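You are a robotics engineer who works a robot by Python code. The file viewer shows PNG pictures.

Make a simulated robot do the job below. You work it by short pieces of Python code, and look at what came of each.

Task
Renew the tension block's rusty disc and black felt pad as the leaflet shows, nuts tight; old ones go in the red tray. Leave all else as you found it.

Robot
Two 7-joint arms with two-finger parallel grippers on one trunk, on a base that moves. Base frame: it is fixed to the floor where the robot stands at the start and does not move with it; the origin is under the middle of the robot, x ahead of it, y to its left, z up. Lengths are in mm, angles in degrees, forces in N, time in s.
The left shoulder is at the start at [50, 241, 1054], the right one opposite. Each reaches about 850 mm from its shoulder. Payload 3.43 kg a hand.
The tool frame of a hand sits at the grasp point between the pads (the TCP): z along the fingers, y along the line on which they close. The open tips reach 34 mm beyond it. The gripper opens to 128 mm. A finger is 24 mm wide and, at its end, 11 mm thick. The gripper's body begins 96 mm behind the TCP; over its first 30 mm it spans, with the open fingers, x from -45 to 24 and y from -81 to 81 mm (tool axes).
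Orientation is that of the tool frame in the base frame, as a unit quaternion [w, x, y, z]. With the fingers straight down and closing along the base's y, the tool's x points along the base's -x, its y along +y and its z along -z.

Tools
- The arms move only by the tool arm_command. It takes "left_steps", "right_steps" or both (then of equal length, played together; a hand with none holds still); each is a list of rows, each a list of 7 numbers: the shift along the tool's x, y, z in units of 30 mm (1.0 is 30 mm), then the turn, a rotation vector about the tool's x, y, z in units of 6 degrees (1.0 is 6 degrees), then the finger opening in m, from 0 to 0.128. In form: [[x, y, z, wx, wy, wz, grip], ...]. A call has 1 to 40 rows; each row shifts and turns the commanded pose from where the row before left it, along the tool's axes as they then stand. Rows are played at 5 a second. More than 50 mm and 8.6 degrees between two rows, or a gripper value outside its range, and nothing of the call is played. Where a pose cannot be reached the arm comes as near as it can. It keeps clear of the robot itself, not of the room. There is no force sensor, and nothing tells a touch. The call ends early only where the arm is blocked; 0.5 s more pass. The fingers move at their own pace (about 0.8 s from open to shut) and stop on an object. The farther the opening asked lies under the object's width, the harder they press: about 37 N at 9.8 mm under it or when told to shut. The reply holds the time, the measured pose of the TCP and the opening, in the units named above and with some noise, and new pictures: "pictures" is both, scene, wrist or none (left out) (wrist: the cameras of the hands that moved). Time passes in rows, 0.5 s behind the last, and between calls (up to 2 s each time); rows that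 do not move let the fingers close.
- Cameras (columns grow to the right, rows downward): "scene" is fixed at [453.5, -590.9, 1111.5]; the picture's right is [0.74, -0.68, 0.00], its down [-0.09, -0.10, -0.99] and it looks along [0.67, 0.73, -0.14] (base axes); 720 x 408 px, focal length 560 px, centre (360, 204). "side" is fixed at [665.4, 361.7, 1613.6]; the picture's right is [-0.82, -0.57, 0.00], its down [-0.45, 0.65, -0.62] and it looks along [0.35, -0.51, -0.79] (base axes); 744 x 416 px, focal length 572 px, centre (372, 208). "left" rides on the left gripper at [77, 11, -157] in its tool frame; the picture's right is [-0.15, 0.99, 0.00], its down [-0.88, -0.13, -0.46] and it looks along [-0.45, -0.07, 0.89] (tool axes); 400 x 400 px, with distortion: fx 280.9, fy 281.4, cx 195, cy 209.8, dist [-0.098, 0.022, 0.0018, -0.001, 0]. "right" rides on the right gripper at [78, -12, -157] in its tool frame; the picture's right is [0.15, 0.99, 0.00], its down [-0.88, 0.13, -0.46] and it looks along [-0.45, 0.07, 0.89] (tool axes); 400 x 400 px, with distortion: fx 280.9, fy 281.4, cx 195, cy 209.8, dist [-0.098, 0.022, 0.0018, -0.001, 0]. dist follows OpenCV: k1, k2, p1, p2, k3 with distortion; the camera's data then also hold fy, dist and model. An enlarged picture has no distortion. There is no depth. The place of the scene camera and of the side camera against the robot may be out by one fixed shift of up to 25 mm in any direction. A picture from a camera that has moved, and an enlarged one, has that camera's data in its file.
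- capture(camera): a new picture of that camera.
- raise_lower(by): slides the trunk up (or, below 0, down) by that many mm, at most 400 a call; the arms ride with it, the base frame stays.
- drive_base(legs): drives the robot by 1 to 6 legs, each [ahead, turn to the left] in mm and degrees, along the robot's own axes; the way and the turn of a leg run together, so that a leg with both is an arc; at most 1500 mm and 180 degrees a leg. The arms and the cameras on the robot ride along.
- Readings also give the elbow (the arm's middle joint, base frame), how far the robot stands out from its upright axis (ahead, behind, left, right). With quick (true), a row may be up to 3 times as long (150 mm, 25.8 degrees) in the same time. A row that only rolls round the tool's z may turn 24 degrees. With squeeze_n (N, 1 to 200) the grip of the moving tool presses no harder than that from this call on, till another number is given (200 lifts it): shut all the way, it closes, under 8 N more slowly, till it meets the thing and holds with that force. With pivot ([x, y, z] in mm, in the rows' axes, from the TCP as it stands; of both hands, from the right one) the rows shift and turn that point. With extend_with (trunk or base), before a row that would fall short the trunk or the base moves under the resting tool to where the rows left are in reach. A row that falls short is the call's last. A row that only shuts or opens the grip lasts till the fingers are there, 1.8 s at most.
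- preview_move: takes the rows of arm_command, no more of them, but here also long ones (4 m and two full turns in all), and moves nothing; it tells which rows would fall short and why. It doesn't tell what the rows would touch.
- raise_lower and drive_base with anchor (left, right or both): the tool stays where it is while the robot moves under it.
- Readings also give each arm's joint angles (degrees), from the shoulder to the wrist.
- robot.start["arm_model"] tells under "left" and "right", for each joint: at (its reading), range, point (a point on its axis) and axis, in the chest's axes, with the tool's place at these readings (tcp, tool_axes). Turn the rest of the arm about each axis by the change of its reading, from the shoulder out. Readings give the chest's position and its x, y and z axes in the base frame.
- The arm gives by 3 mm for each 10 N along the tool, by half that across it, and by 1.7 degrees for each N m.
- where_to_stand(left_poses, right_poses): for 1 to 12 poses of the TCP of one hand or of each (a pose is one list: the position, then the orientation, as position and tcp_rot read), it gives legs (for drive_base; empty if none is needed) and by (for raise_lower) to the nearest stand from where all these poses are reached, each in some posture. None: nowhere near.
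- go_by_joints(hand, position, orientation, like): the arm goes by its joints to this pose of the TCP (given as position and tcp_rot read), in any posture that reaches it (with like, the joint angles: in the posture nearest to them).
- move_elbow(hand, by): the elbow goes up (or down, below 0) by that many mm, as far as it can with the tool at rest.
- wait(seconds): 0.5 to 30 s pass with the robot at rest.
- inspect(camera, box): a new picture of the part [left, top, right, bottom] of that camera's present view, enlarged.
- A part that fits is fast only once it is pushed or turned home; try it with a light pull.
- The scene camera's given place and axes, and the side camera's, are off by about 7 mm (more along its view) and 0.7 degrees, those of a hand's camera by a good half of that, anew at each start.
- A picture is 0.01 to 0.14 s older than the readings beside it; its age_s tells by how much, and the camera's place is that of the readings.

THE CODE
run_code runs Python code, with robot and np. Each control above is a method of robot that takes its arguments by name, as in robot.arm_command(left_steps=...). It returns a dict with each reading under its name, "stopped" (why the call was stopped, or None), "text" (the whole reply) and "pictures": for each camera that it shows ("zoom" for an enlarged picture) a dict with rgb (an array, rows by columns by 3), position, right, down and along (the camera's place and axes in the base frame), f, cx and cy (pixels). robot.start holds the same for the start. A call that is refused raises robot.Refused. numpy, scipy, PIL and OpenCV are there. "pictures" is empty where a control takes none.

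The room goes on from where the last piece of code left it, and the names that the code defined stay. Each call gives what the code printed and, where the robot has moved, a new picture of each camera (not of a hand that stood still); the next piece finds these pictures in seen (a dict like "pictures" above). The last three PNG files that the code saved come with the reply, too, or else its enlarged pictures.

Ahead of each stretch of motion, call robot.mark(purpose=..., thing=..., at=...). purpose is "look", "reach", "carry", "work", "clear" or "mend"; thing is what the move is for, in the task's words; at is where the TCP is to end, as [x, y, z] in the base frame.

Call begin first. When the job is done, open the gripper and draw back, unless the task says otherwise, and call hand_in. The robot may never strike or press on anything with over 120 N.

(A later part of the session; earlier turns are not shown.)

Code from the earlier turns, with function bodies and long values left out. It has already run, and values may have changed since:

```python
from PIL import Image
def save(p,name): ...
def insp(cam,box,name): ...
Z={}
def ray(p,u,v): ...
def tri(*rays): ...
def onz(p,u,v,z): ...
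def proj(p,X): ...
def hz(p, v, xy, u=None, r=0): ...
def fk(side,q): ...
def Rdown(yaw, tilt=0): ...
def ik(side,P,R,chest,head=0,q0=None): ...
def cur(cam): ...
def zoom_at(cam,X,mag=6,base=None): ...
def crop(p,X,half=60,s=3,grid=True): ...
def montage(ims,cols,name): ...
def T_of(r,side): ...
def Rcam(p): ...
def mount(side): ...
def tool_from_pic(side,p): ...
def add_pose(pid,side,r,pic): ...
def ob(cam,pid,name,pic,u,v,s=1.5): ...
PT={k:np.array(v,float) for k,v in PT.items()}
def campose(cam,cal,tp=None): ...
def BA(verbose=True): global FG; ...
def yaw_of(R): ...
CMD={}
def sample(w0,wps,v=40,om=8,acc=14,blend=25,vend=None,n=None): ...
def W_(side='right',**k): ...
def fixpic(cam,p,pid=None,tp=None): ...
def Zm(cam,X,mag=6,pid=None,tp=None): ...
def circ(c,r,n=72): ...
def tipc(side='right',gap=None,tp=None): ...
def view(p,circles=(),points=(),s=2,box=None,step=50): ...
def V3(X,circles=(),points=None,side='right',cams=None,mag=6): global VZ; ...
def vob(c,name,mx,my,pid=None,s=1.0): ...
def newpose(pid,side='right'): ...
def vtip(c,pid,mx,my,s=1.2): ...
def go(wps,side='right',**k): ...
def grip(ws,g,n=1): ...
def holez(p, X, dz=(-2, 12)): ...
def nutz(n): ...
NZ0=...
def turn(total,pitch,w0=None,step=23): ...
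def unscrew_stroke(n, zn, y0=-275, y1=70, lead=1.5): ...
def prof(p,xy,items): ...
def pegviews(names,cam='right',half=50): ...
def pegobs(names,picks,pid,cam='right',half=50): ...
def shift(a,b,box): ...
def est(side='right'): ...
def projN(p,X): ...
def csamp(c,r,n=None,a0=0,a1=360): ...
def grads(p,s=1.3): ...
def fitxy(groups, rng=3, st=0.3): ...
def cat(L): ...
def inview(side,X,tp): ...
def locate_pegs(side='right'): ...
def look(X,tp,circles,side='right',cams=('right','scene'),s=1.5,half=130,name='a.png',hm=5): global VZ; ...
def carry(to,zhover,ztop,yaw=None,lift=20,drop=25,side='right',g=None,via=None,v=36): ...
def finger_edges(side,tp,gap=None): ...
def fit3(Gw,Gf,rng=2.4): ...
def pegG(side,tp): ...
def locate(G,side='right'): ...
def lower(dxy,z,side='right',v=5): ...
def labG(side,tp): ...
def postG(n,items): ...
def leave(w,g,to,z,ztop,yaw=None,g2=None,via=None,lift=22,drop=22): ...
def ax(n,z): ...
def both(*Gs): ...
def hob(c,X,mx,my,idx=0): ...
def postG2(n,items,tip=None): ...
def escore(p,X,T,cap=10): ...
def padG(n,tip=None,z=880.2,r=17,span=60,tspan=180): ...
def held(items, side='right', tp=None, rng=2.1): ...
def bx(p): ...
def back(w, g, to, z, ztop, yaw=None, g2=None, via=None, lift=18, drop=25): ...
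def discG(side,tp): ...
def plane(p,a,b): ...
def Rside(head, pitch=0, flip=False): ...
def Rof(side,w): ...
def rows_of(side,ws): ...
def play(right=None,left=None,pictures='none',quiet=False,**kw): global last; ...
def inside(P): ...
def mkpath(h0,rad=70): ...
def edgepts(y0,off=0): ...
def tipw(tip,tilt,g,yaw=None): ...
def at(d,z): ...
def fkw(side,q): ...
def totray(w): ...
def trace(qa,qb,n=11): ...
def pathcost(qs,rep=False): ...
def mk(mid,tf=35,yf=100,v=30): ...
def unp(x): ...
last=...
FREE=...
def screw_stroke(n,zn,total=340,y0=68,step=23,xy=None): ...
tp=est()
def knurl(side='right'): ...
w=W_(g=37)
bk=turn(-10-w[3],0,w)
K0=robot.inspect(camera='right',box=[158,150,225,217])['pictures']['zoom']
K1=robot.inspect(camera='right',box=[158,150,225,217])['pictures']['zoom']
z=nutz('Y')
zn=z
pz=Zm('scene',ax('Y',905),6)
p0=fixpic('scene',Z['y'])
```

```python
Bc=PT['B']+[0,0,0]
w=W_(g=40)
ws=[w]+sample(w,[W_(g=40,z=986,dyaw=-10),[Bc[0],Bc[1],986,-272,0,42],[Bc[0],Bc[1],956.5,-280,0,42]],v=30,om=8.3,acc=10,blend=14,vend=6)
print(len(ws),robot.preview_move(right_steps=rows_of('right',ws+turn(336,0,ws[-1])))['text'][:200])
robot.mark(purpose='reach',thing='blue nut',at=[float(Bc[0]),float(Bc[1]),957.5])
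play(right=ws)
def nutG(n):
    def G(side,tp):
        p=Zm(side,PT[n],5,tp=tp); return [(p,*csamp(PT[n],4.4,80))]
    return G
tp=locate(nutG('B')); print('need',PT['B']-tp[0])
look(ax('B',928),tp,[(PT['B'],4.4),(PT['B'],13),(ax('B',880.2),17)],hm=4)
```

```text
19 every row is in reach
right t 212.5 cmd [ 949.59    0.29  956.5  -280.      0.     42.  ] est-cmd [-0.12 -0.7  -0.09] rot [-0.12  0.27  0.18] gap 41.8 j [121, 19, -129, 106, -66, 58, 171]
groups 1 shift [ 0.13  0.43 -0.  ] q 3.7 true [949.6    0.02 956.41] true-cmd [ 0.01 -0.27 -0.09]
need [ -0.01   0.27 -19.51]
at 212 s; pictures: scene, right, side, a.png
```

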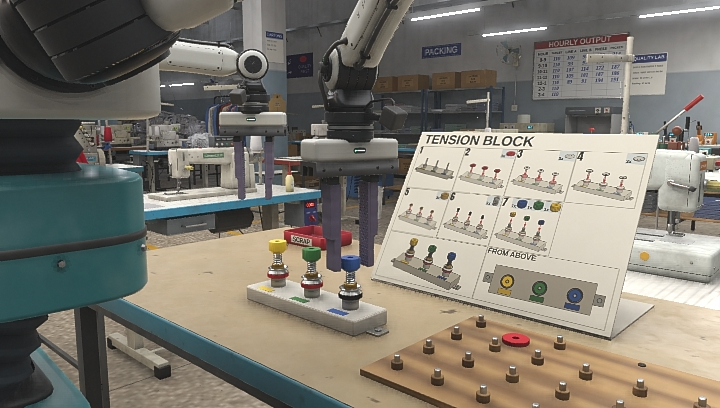

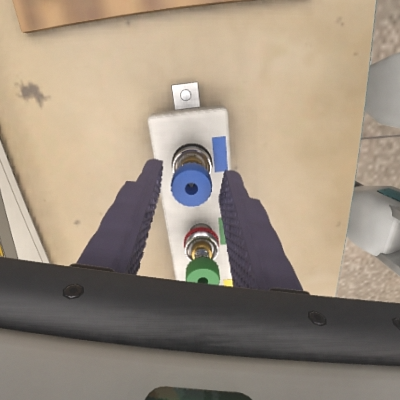

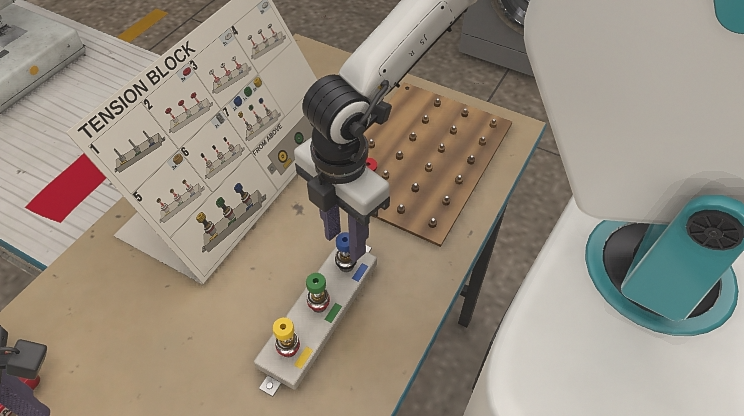

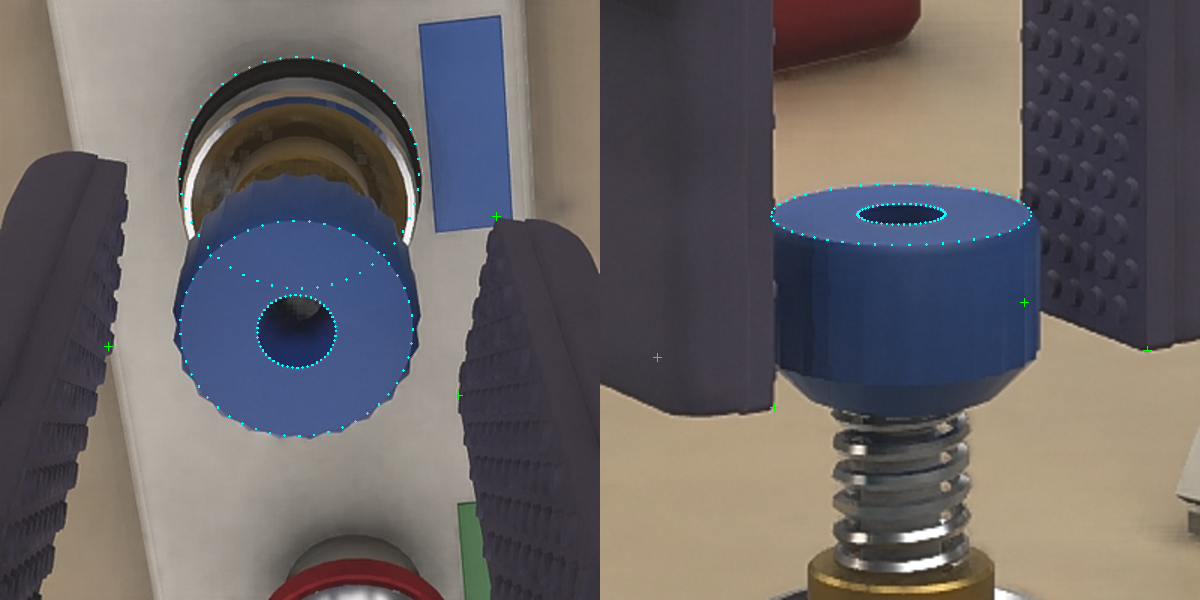

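```python
robot.mark(purpose='work',thing='blue nut',at=[float(Bc[0]),float(Bc[1]),963])
w=W_(g=15); play(right=[w]+turn(338,1.25,w))
zn=nutz('B'); print('rise',zn-NZ0['B'])
if abs(zn-NZ0['B']-1.17)<0.25:
    for k in range(3):
        z=unscrew_stroke('B',zn,-279,59,lead=0); ok=abs(z-zn-1.17)<0.2; zn=z
        if not ok: break
tp=est(); look(ax('B',928),tp,[(PT['B'],4.4)],hm=4)
```

```text
right t 216.9 cmd [949.59   0.29 957.67  58.     0.    15.  ] est-cmd [-0.41  0.24 -0.97] rot [0.09 0.18 0.21] gap 26.2 j [100, 28, -104, 106, -84, 78, -161]
rise 1.1830820300865525
right t 225.7 cmd [949.59   0.29 959.89  59.     0.    15.  ] est-cmd [0.68 0.53 0.27] rot [-0.02 -0.1   0.47] gap 26.4 j [102, 28, -105, 107, -83, 78, -162]
nut rise 2.35 this stroke 1.16 thread alone 1.17
right t 234.5 cmd [949.59   0.29 961.06  59.     0.    15.  ] est-cmd [-0.39 -0.39 -0.3 ] rot [0.04 0.07 0.29] gap 26.9 j [101, 29, -104, 107, -83, 79, -162]
nut rise 3.53 this stroke 1.18 thread alone 1.17
right t 243.3 cmd [949.59   0.29 962.24  59.     0.    15.  ] est-cmd [ 0.44 -0.46  0.65] rot [0.1  0.09 0.28] gap 26.2 j [101, 29, -104, 107, -83, 79, -162]
nut rise 4.7 this stroke 1.17 thread alone 1.17
at 243 s; pictures: scene, right, side, a.png
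```

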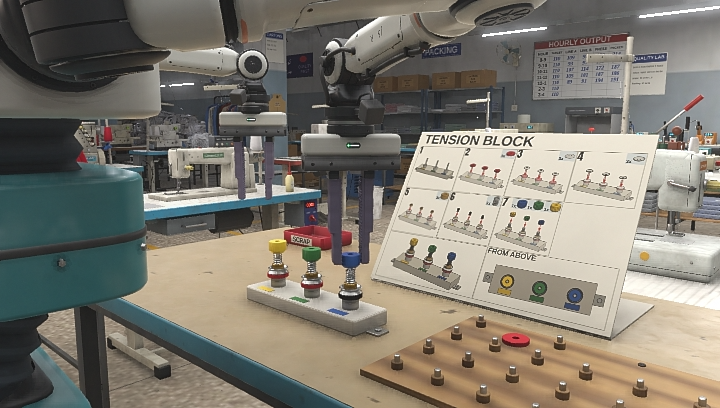

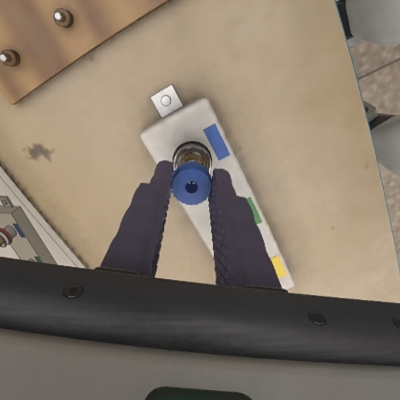

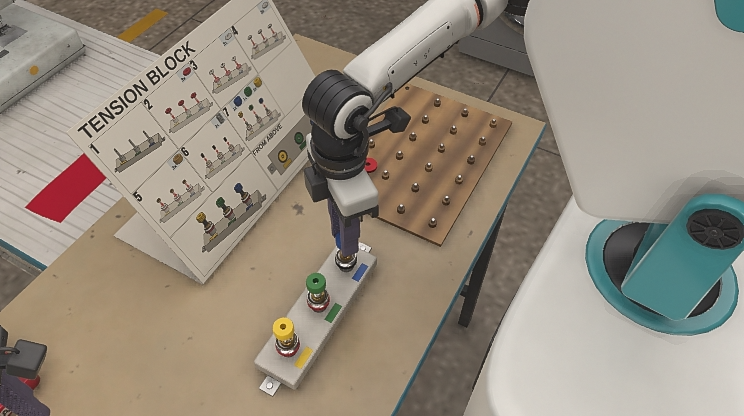

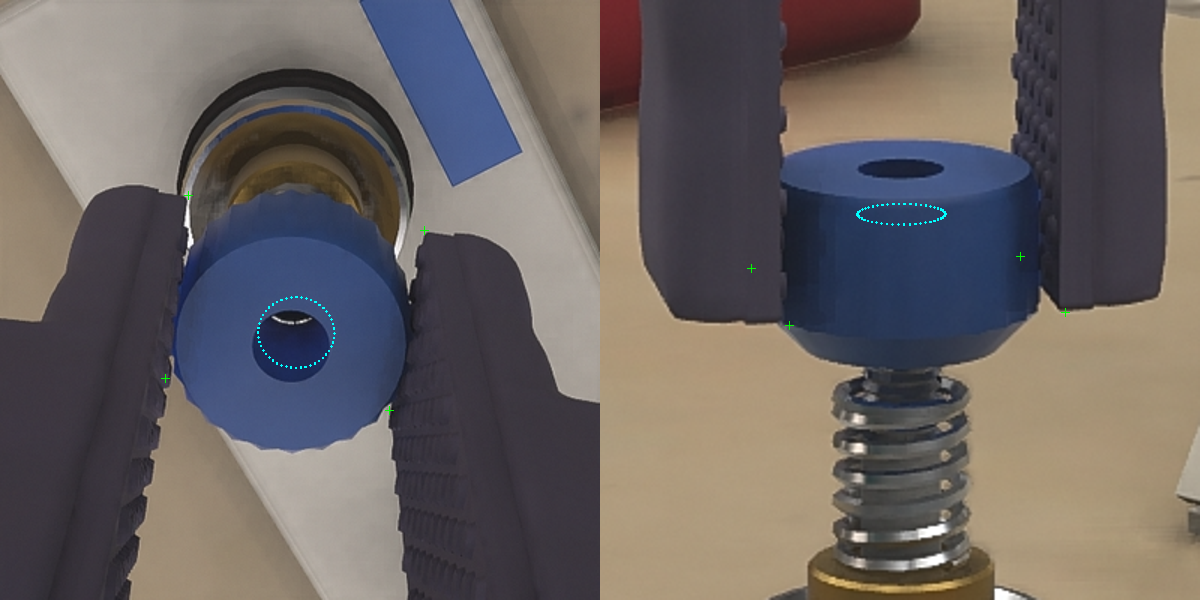

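```python
z=unscrew_stroke('B',zn,-279,-110,lead=2.5)
tp=locate(padG('B')); HN=tp[0][2]-z; print('HN',HN); dh=held([(HN,4.4,90)],tp=tp)
look(ax('B',928),tp,[(PT['B'],4.4)],hm=4)
```

```text
right t 250.5 cmd [ 949.59    0.29  965.32 -110.      0.     15.  ] est-cmd [ 1.05 -0.9   1.28] rot [-0.08 -0.36  0.22] gap 26.3 j [108, 27, -112, 107, -78, 73, 6]
nut rise 8.93 this stroke 4.23 thread alone 0.59
groups 1 shift [-0.57  0.65  0.57] q 3.24 true [950.08   0.03 967.17] true-cmd [ 0.48 -0.26  1.85]
HN 21.405710775859802
held offset [0.01 0.09 0.  ] tool [ 0.09 -0.02 -0.  ] q 4.43
at 251 s; pictures: scene, right, side, a.png
```

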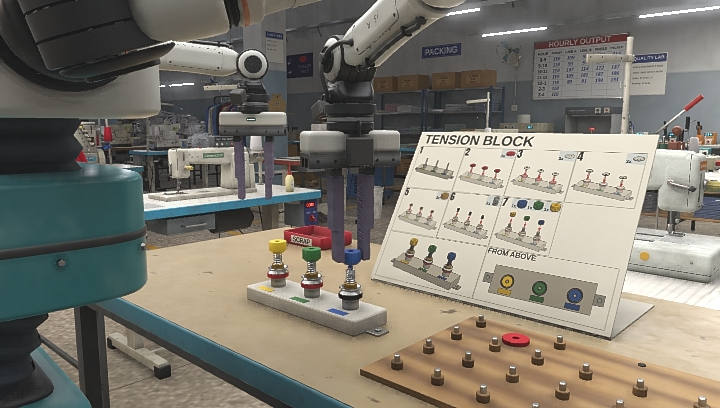

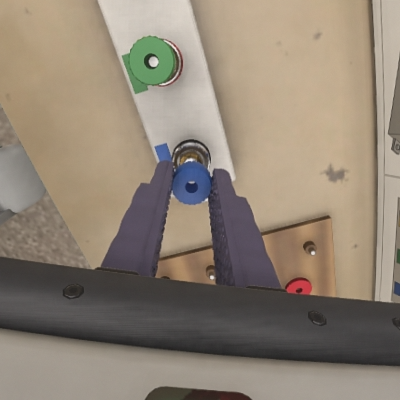

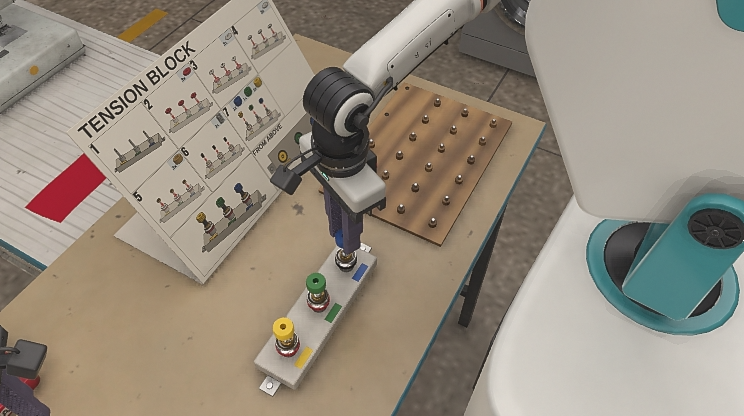

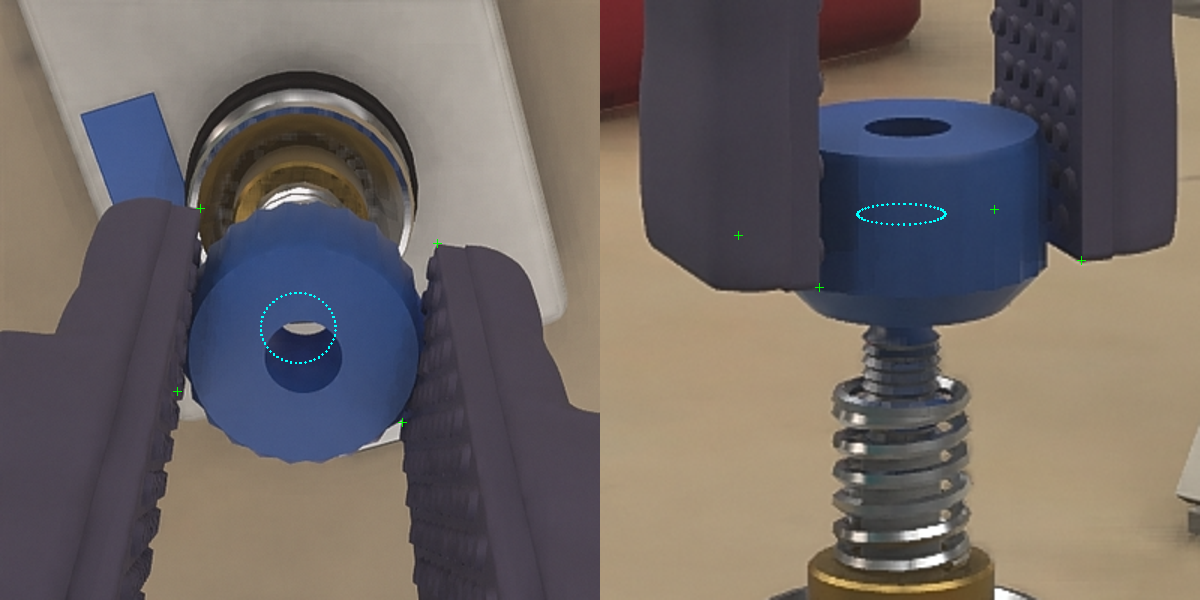

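```python
YW=-131
def to_peg(k,H,dtool,ztop,lift=10,name='a.png'):
    pg=PT[k]; w=CMD['right']['w']; dh=Rdown(YW)@dtool; t=pg-dh+[0,0.2,0]
    zh=864+H+1.5
    ws=sample(w,[[w[0],w[1],ztop,w[3],0,w[5]],[(w[0]+t[0])/2,w[1]-75,ztop,YW,0,w[5]],[t[0],t[1],zh+28,YW,0,w[5]],[t[0],t[1],zh,YW,0,w[5]]],v=32,om=8,acc=10,blend=[lift,40,20],vend=6)
    play(right=ws,quiet=True)
    tp=locate(pegG); need=(pg-tp[0]-dh)[:2]; print('need',need); lag=tp[0][2]-CMD['right']['w'][2]
    if np.linalg.norm(need)>2.5:
        look(pg+[0,0,6],tp,[(pg,2.5)],name=name); raise RuntimeError('look first')
    play(right=lower(need*0.75,856.1+H-max(lag,1.5)-0.5),quiet=True)
    tp=locate(pegG); left_=tp[0][2]-H-856.1; print('above collar',round(left_,2),'gap',last['right_finger_gap'])
    look(pg,tp,[(pg-[0,0,7.9],7)],name=name); FREE.discard(k); return left_
FREE|={'p20','p10','p00'}
robot.mark(purpose='carry',thing='blue nut',at=[float(PT['p20'][0]),float(PT['p20'][1]),895.5])
FREE.discard('p20')
to_peg('p20',HN+18,np.zeros(3),982)
```

```text
groups 1 shift [-0.4  -0.13  1.21] q 3.05 true [1002.77 -145.26  906.43] true-cmd [-0.25 -0.31  1.53]
need [0.25 0.11]
groups 1 shift [0.12 0.57 1.33] q 1.86 true [1003.24 -144.69  896.29] true-cmd [0.03 0.18 2.81]
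above collar 0.79 gap 26.3
at 254 s; pictures: scene, right, side, a.png
```

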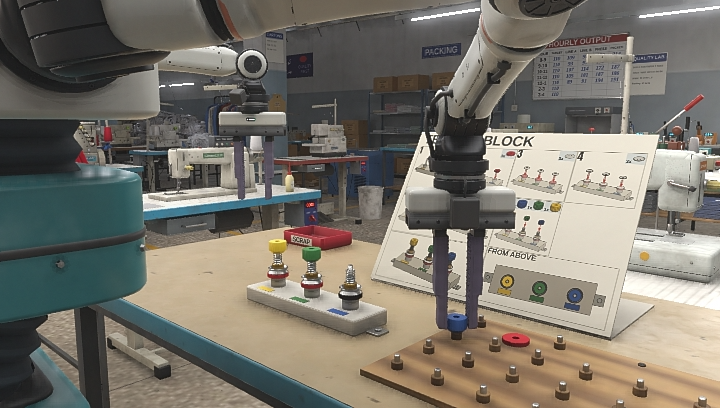

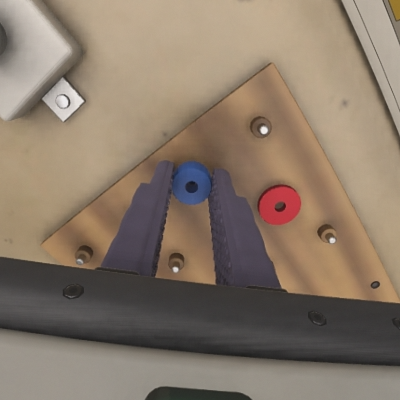

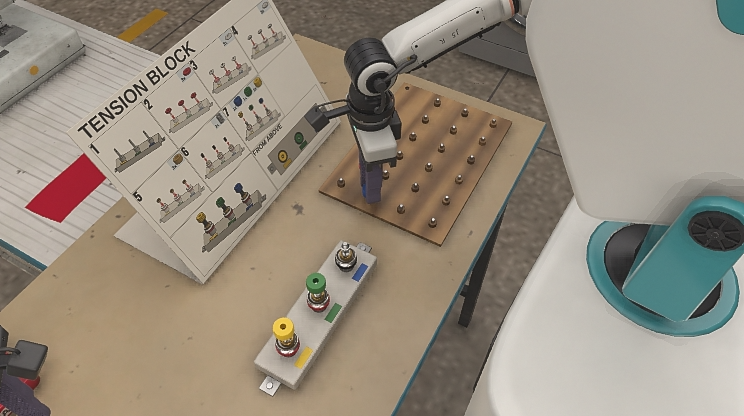

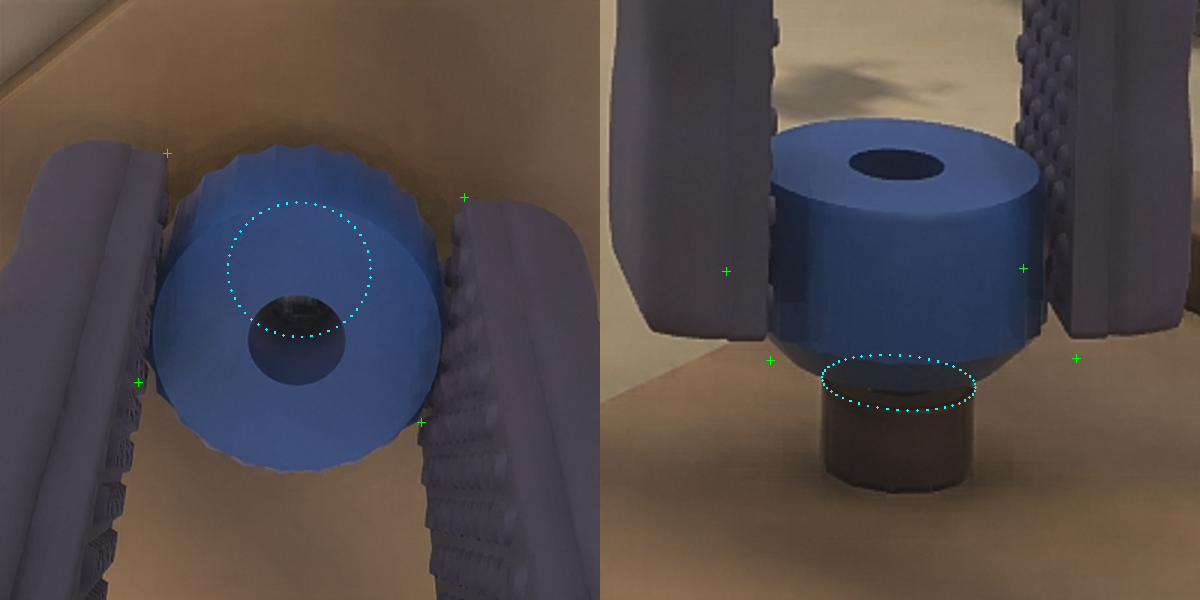

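```python
print(last['right_position'],est()[0],CMD['right']['w'],last['chest position'])
pg=PT['p20']; pz=Zm('scene',pg,6); print(pz['age_s'],holez(pz,pg+[0,0,10.1],(-4,6))-874.1)
tp=est(); look(pg,tp,[(pg-[0,0,7.9],7),(pg+[0,0,10.1],4.4)],cams=('scene','side'))
```

```text
[1003.7, -145.8, 894.9] [1003.12 -145.26  894.96] [1003.21 -144.87  893.48 -131.      0.     15.  ] [532.2, 84.5, 1201.7]
0.125 2.8011236240680546
at 254 s; pictures: a.png
```

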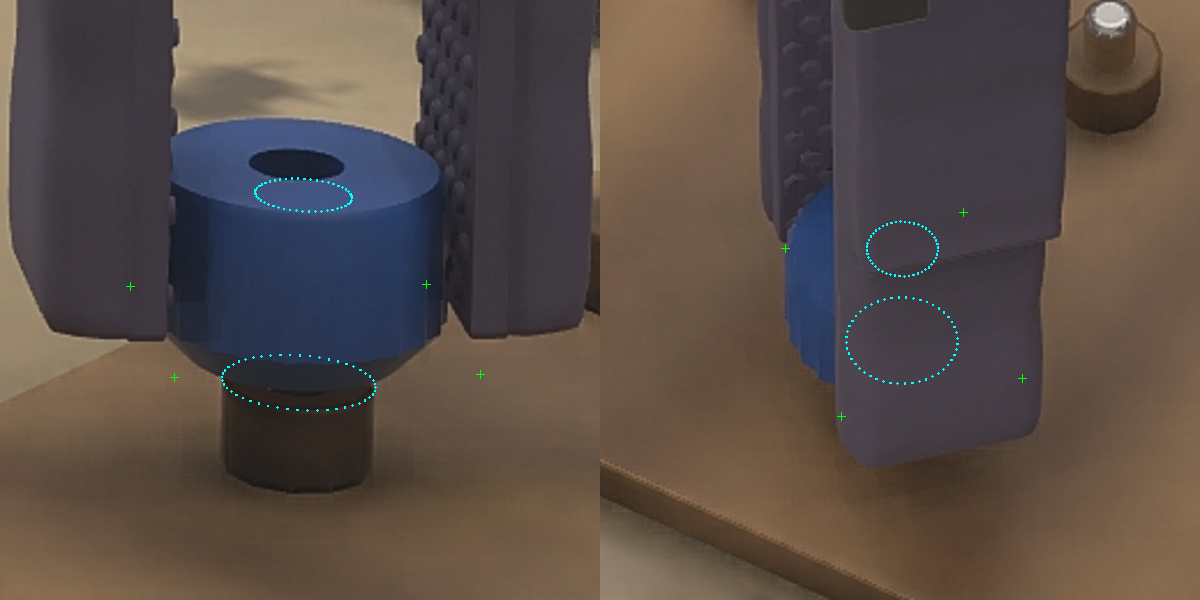

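```python
def st(ws,n=2): return list(ws)+[ws[-1].copy() for _ in range(n)]
def to_post(n,g,z,ztop,g2,off=(0,0),yaw=None):
    w=W_(g=g); t=PT[n]+[off[0],off[1],0]; yaw=YW if yaw is None else yaw
    ws=[w]+sample(w,[[w[0],w[1],ztop-30,w[3],0,g],[(w[0]+t[0])/2,t[1]-70,ztop,yaw,0,g2],[t[0],t[1],ztop,yaw,0,g2],[t[0],t[1],z,yaw,0,g2]],v=36,om=8,acc=12,blend=[25,40,14],vend=6)
    return ws
robot.mark(purpose='reach',thing='blue post spring',at=[float(Bc[0]),float(Bc[1]),942.5])
play(right=st(to_post('B',38,941.5,978,28)))
tp=locate(padG('B',180)); HP_=tp[0][2]-900.7
look(ax('B',912),tp,[(ax('B',926.9),3),(ax('B',880.2),17),(np.array([*tp[0][:2],918.7]),6.8)],hm=4)
```

```text
right t 257.6 cmd [ 949.59    0.29  941.5  -131.      0.     28.  ] est-cmd [-0.43 -0.71  0.65] rot [0.04 0.2  0.44] gap 28.2 j [107, 26, -115, 107, -80, 70, 27]
groups 2 shift [-0.44  0.91  1.13] q 3.82 true [948.71   0.49 943.27] true-cmd [-0.88  0.2   1.77]
at 258 s; pictures: scene, right, side, a.png
```

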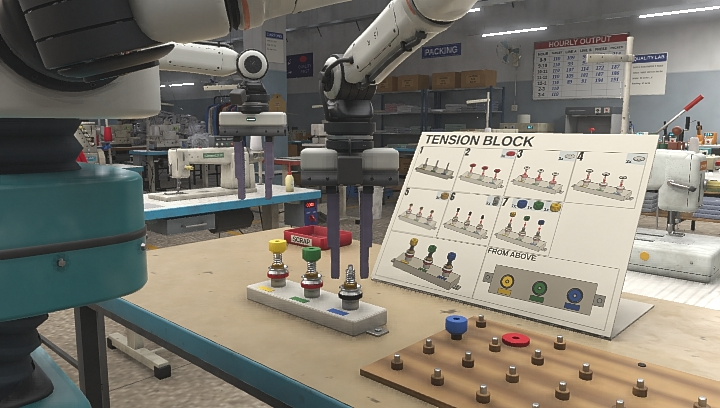

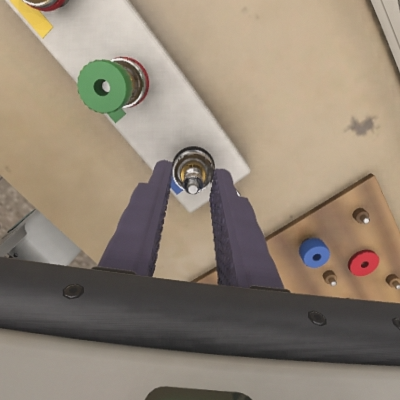

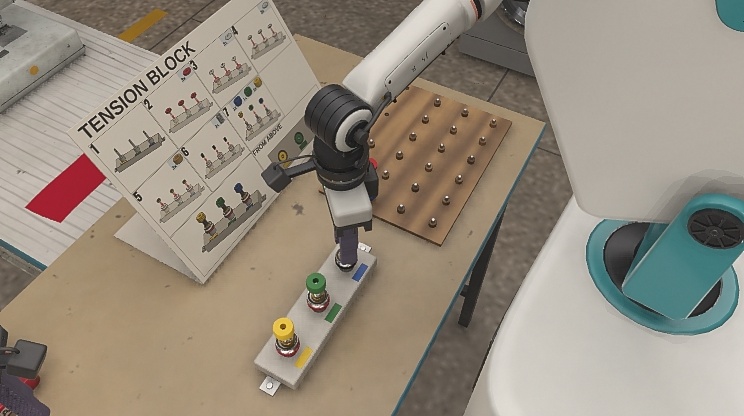

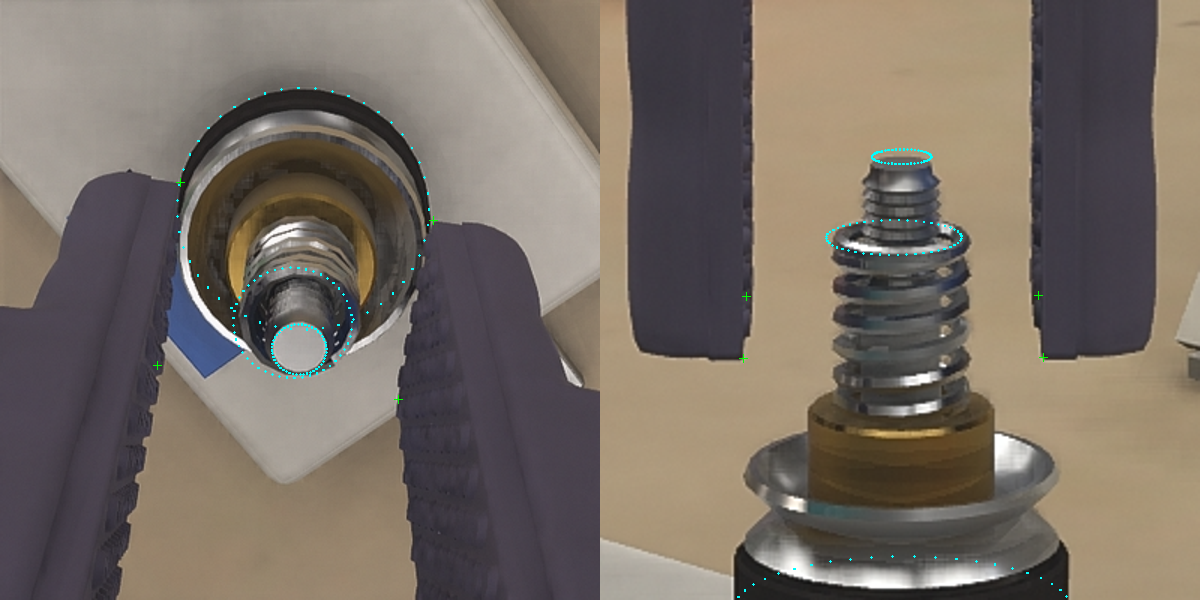

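```python
def to_peg(k,H,dtool,ztop,lift=10,name='a.png'):
    pg=PT[k]; w=CMD['right']['w']; dh=Rdown(YW)@np.array(dtool,float); t=pg-dh+[0,0.2,0]
    zh=864+H+1.5; FREE.discard(k)
    ws=sample(w,[[w[0],w[1],ztop,w[3],0,w[5]],[(w[0]+t[0])/2,w[1]-75,ztop,YW,0,w[5]],[t[0],t[1],zh+34,YW,0,w[5]],[t[0],t[1],zh,YW,0,w[5]]],v=32,om=8,acc=9,blend=[lift,40,20],vend=6)
    play(right=st(ws),quiet=True)
    tp=locate(pegG); need=(pg-tp[0]-dh)[:2]; print('need',need); lag=tp[0][2]-CMD['right']['w'][2]
    if np.linalg.norm(need)>2.5:
        look(pg+[0,0,6],tp,[(pg,2.5)],name=name); raise RuntimeError('look first')
    play(right=st(lower(need*0.75,856.1+H-max(lag,1.5)-0.4)),quiet=True)
    tp=locate(pegG); left_=tp[0][2]-H-856.1; print('above collar',round(left_,2),'gap',last['right_finger_gap'])
    look(pg,tp,[(pg-[0,0,7.9],7)],cams=('scene',),name=name); return left_
play(right=[W_(g=10)],quiet=True); print(last['right_finger_gap'])
robot.mark(purpose='carry',thing='blue post spring',at=[float(PT['p10'][0]),float(PT['p10'][1]),898.5])
gapz=to_peg('p10',HP_-0.6,[0.4,0,0],988,lift=12,name='b.png')
if gapz<2.5:
    robot.mark(purpose='reach',thing='blue post spacer',at=[float(Bc[0]),float(Bc[1]),930])
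    play(right=st(to_post('B',26,928.4,978,29,off=(0.5,-0.1))))
    tp=locate(padG('B',180)); HS=tp[0][2]-891.7
    look(ax('B',903),tp,[(ax('B',926.9),3),(ax('B',880.2),17),(np.array([*tp[0][:2],900.7]),9.4)],hm=4)
```

```text
13.5
groups 2 shift [-1.4  -0.16  0.1 ] q 2.23 true [ 943.09 -150.68  907.72] true-cmd [-0.15 -0.03  0.25]
need [ 0.15 -0.17]
groups 2 shift [ 0.09  0.63 -0.08] q 2.28 true [ 943.82 -150.84  898.27] true-cmd [ 0.47 -0.06  2.1 ]
above collar 0.2 gap 13.5
right t 266.2 cmd [ 950.09    0.19  928.4  -131.      0.     29.  ] est-cmd [-1.01 -1.37  1.06] rot [-0.17  0.04  0.22] gap 28.5 j [106, 25, -116, 106, -80, 69, 27]
groups 2 shift [1.29 1.08 0.22] q 2.9 true [950.37  -0.1  929.68] true-cmd [ 0.28 -0.3   1.28]
at 266 s; pictures: scene, right, side, b.png, a.png
```

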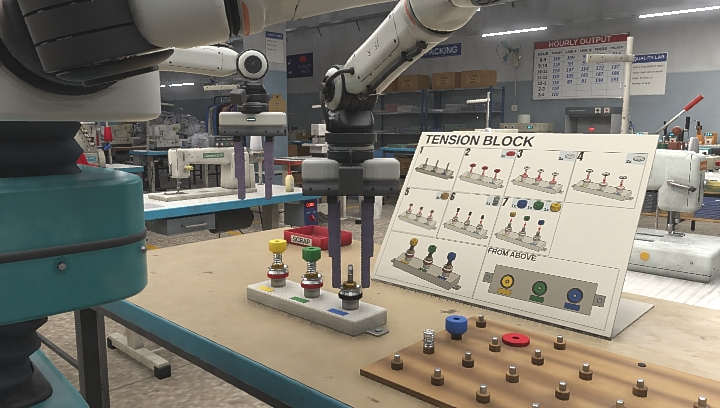

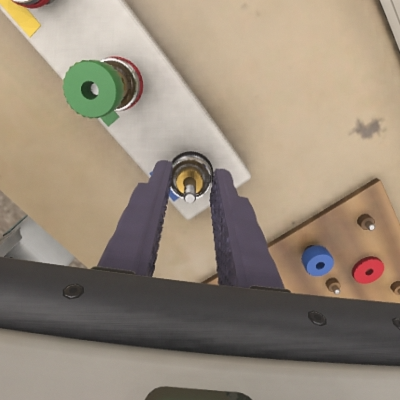

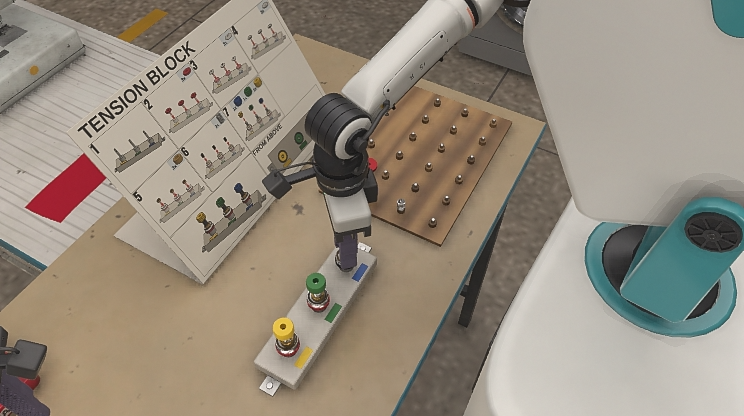

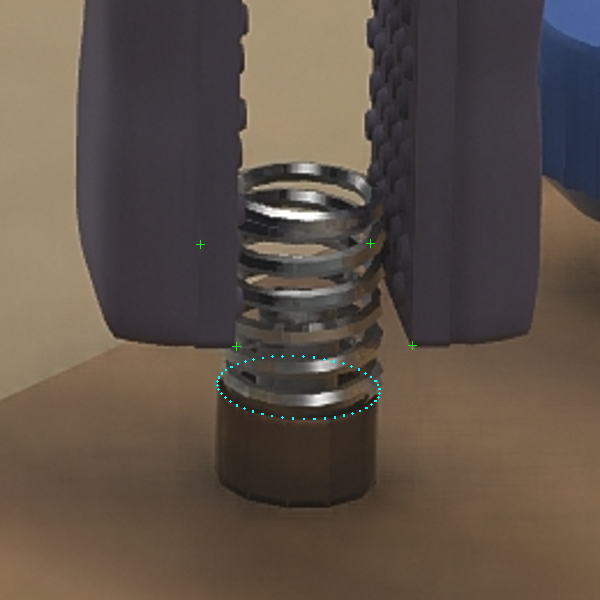

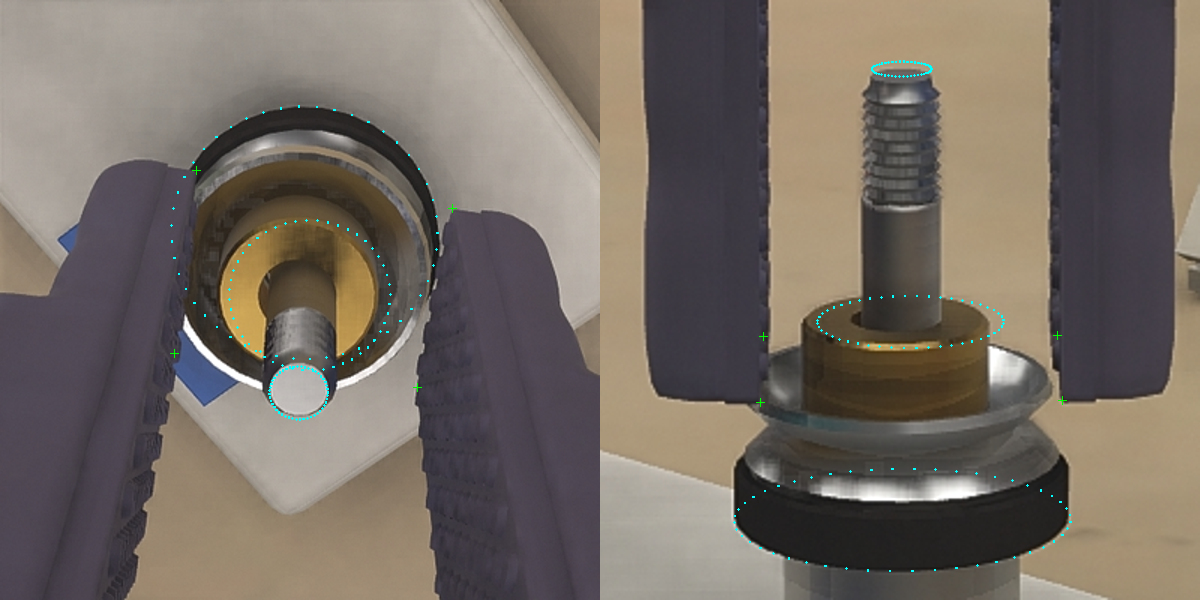

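```python
w=W_(dx=-0.5,dy=0.3); play(right=[w,np.array([*w[:5],14])],quiet=True); print(last['right_finger_gap'])
tp=locate(padG('B',180)); HS=tp[0][2]-891.7
robot.mark(purpose='carry',thing='blue post spacer',at=[float(PT['p00'][0]),float(PT['p00'][1]),894])
gapz=to_peg('p00',HS,[0,0,0],984,lift=12,name='b.png')
if gapz<2.5:
    robot.mark(purpose='reach',thing='blue post upper disc',at=[float(Bc[0]),float(Bc[1]),923.3])
    play(right=st(to_post('B',30,921.6,978,42,off=(0.1,0))))
    tp=locate(padG('B',180)); HD=tp[0][2]-890.6
    look(ax('B',900),tp,[(ax('B',926.9),3),(ax('B',880.2),17),(np.array([*tp[0][:2],894.1]),15.7)],hm=4,half=150)
```

```text
18.1
groups 2 shift [ 0.3   0.41 -0.15] q 2.74 true [949.55   0.39 929.8 ] true-cmd [-0.04 -0.1   1.4 ]
groups 3 shift [-0.04  1.42 -0.39] q 2.27 true [ 883.96 -155.94  904.78] true-cmd [ 0.04 -0.31  1.18]
need [-0.04  0.11]
groups 1 shift [ 0.24  0.67 -0.21] q 2.37 true [ 884.33 -156.33  894.08] true-cmd [ 0.44 -0.79  1.78]
above collar -0.12 gap 18.1
right t 275.5 cmd [ 949.69    0.29  921.6  -131.      0.     42.  ] est-cmd [-1.41  0.07  0.8 ] rot [-0.38  0.09  0.15] gap 41.2 j [104, 25, -115, 106, -83, 69, 28]
groups 2 shift [ 0.71  0.65 -0.67] q 2.63 true [948.98   1.01 921.73] true-cmd [-0.71  0.72  0.13]
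at 276 s; pictures: scene, right, side, b.png, a.png
```

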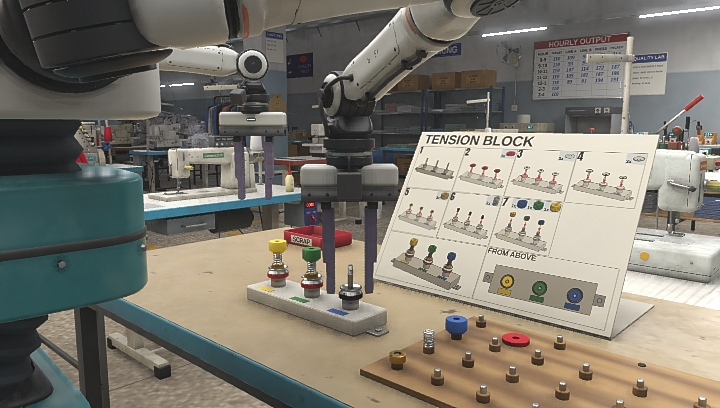

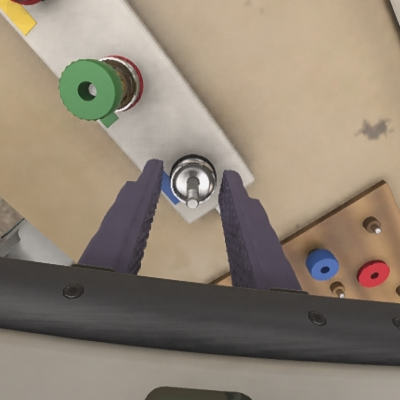

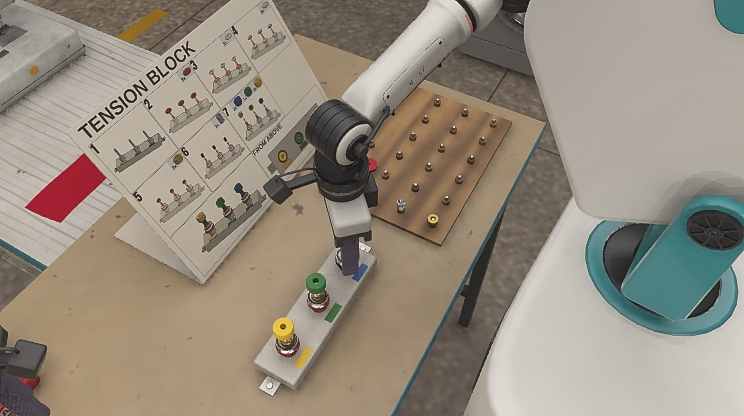

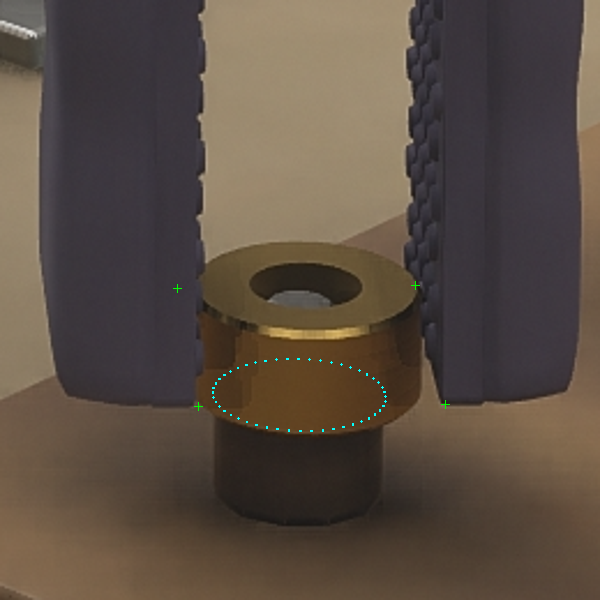

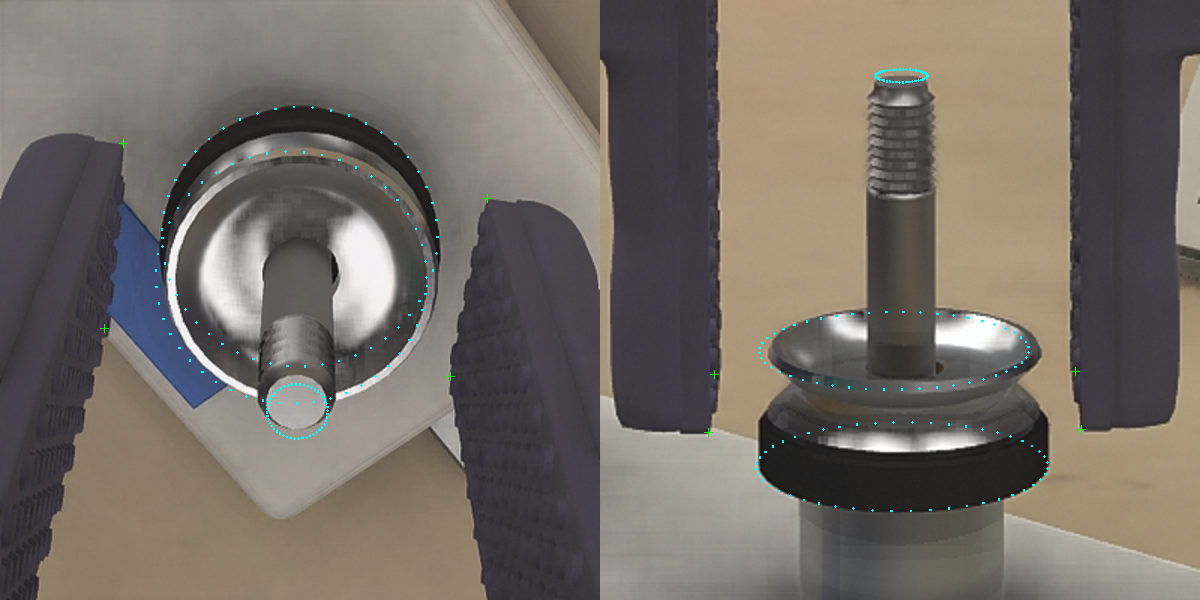

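```python
w=W_(dx=0.5,dy=-0.45); play(right=[w,np.array([*w[:5],24])],quiet=True); print(last['right_finger_gap'])
tp=locate(padG('B',180)); HD=tp[0][2]-890.6
dh=held([(HD-3.5,15.7,50)],tp=tp); dt=tp[1].T@dh
robot.mark(purpose='carry',thing='blue post upper disc',at=[float(PT['p11'][0]),float(PT['p11'][1]),887.5])
gapz=to_peg('p11',HD,[dt[0],0,0],978,lift=10,name='b.png')
tp=est(); look(ax('B',895),tp,[],cams=('scene','side'))
```

```text
30.4
groups 2 shift [0.31 1.7  0.17] q 2.77 true [949.64   0.26 921.74] true-cmd [-0.55  0.42  0.14]
held offset [-0.03 -0.01  0.  ] tool [-0.03 -0.02  0.  ] q 1.66
groups 2 shift [0.4  0.37 0.06] q 2.26 true [ 949.15 -205.39  896.48] true-cmd [ 0.82 -0.41 -0.16]
need [-0.82  0.21]
groups 2 shift [-0.33  0.46  1.03] q 2.24 true [ 948.08 -204.34  887.5 ] true-cmd [0.36 0.48 2.15]
above collar 0.25 gap 30.4
at 281 s; pictures: scene, right, side, b.png, a.png
```

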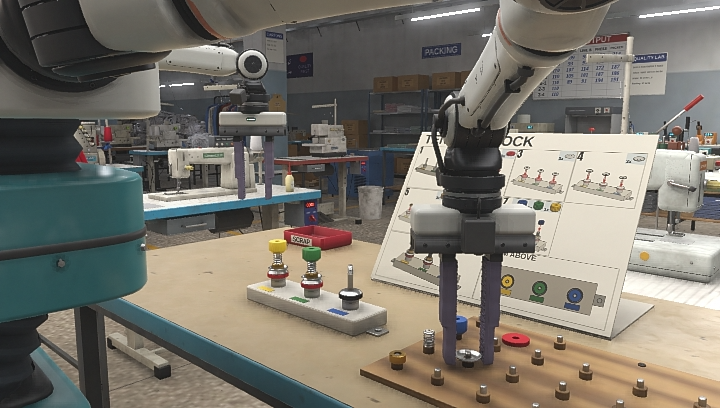

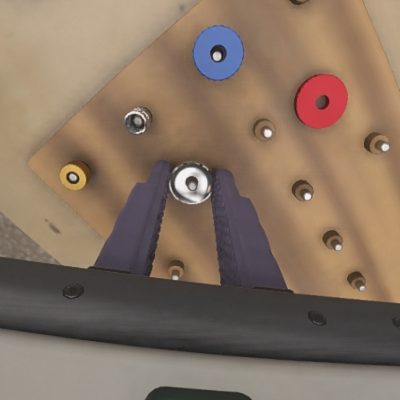

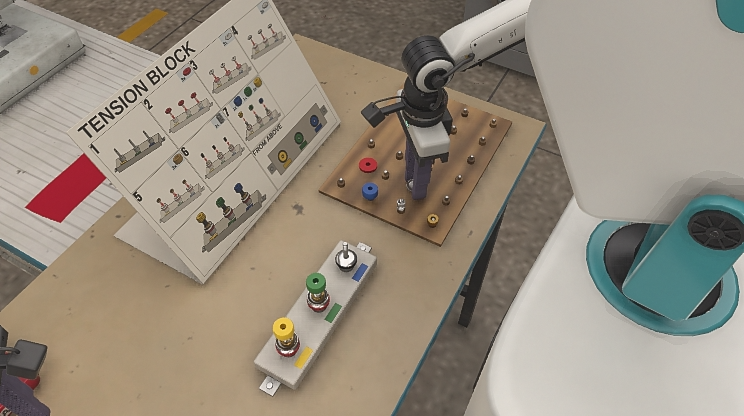

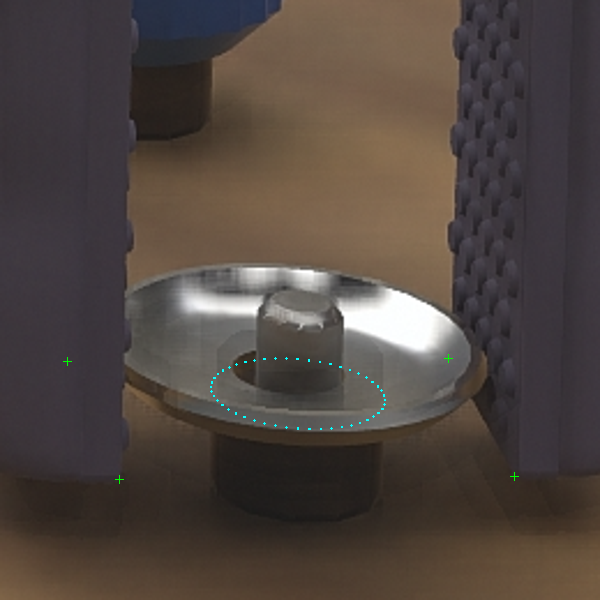

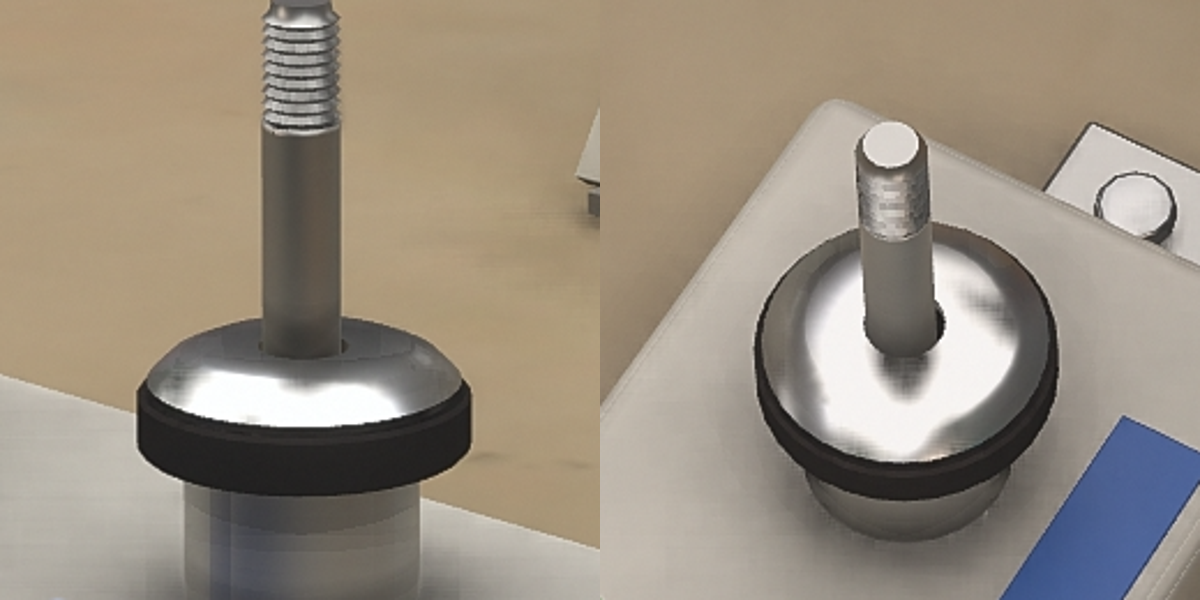

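```python
robot.mark(purpose='reach',thing='black felt pad',at=[float(Bc[0]),float(Bc[1]),914])
play(right=st(to_post('B',41,913.1,978,43,off=(0.3,-0.2))))
tp=locate(padG('B',180)); HF=tp[0][2]-880.2; print('HF',HF,'need',PT['B']-tp[0])
look(ax('B',895),tp,[(ax('B',926.9),3),(ax('B',880.2),17)],hm=4,half=150)
```

```text
right t 285.0 cmd [ 949.89    0.09  913.1  -131.      0.     43.  ] est-cmd [ 1.82 -1.82  1.95] rot [-0.23  0.19  0.  ] gap 42.7 j [103, 25, -115, 105, -83, 69, 28]
groups 2 shift [0.23 1.06 0.35] q 2.73 true [951.95  -0.67 915.4 ] true-cmd [ 2.06 -0.76  2.3 ]
HF 35.20024301675187 need [-2.36  0.96 21.5 ]
at 285 s; pictures: scene, right, side, a.png
```

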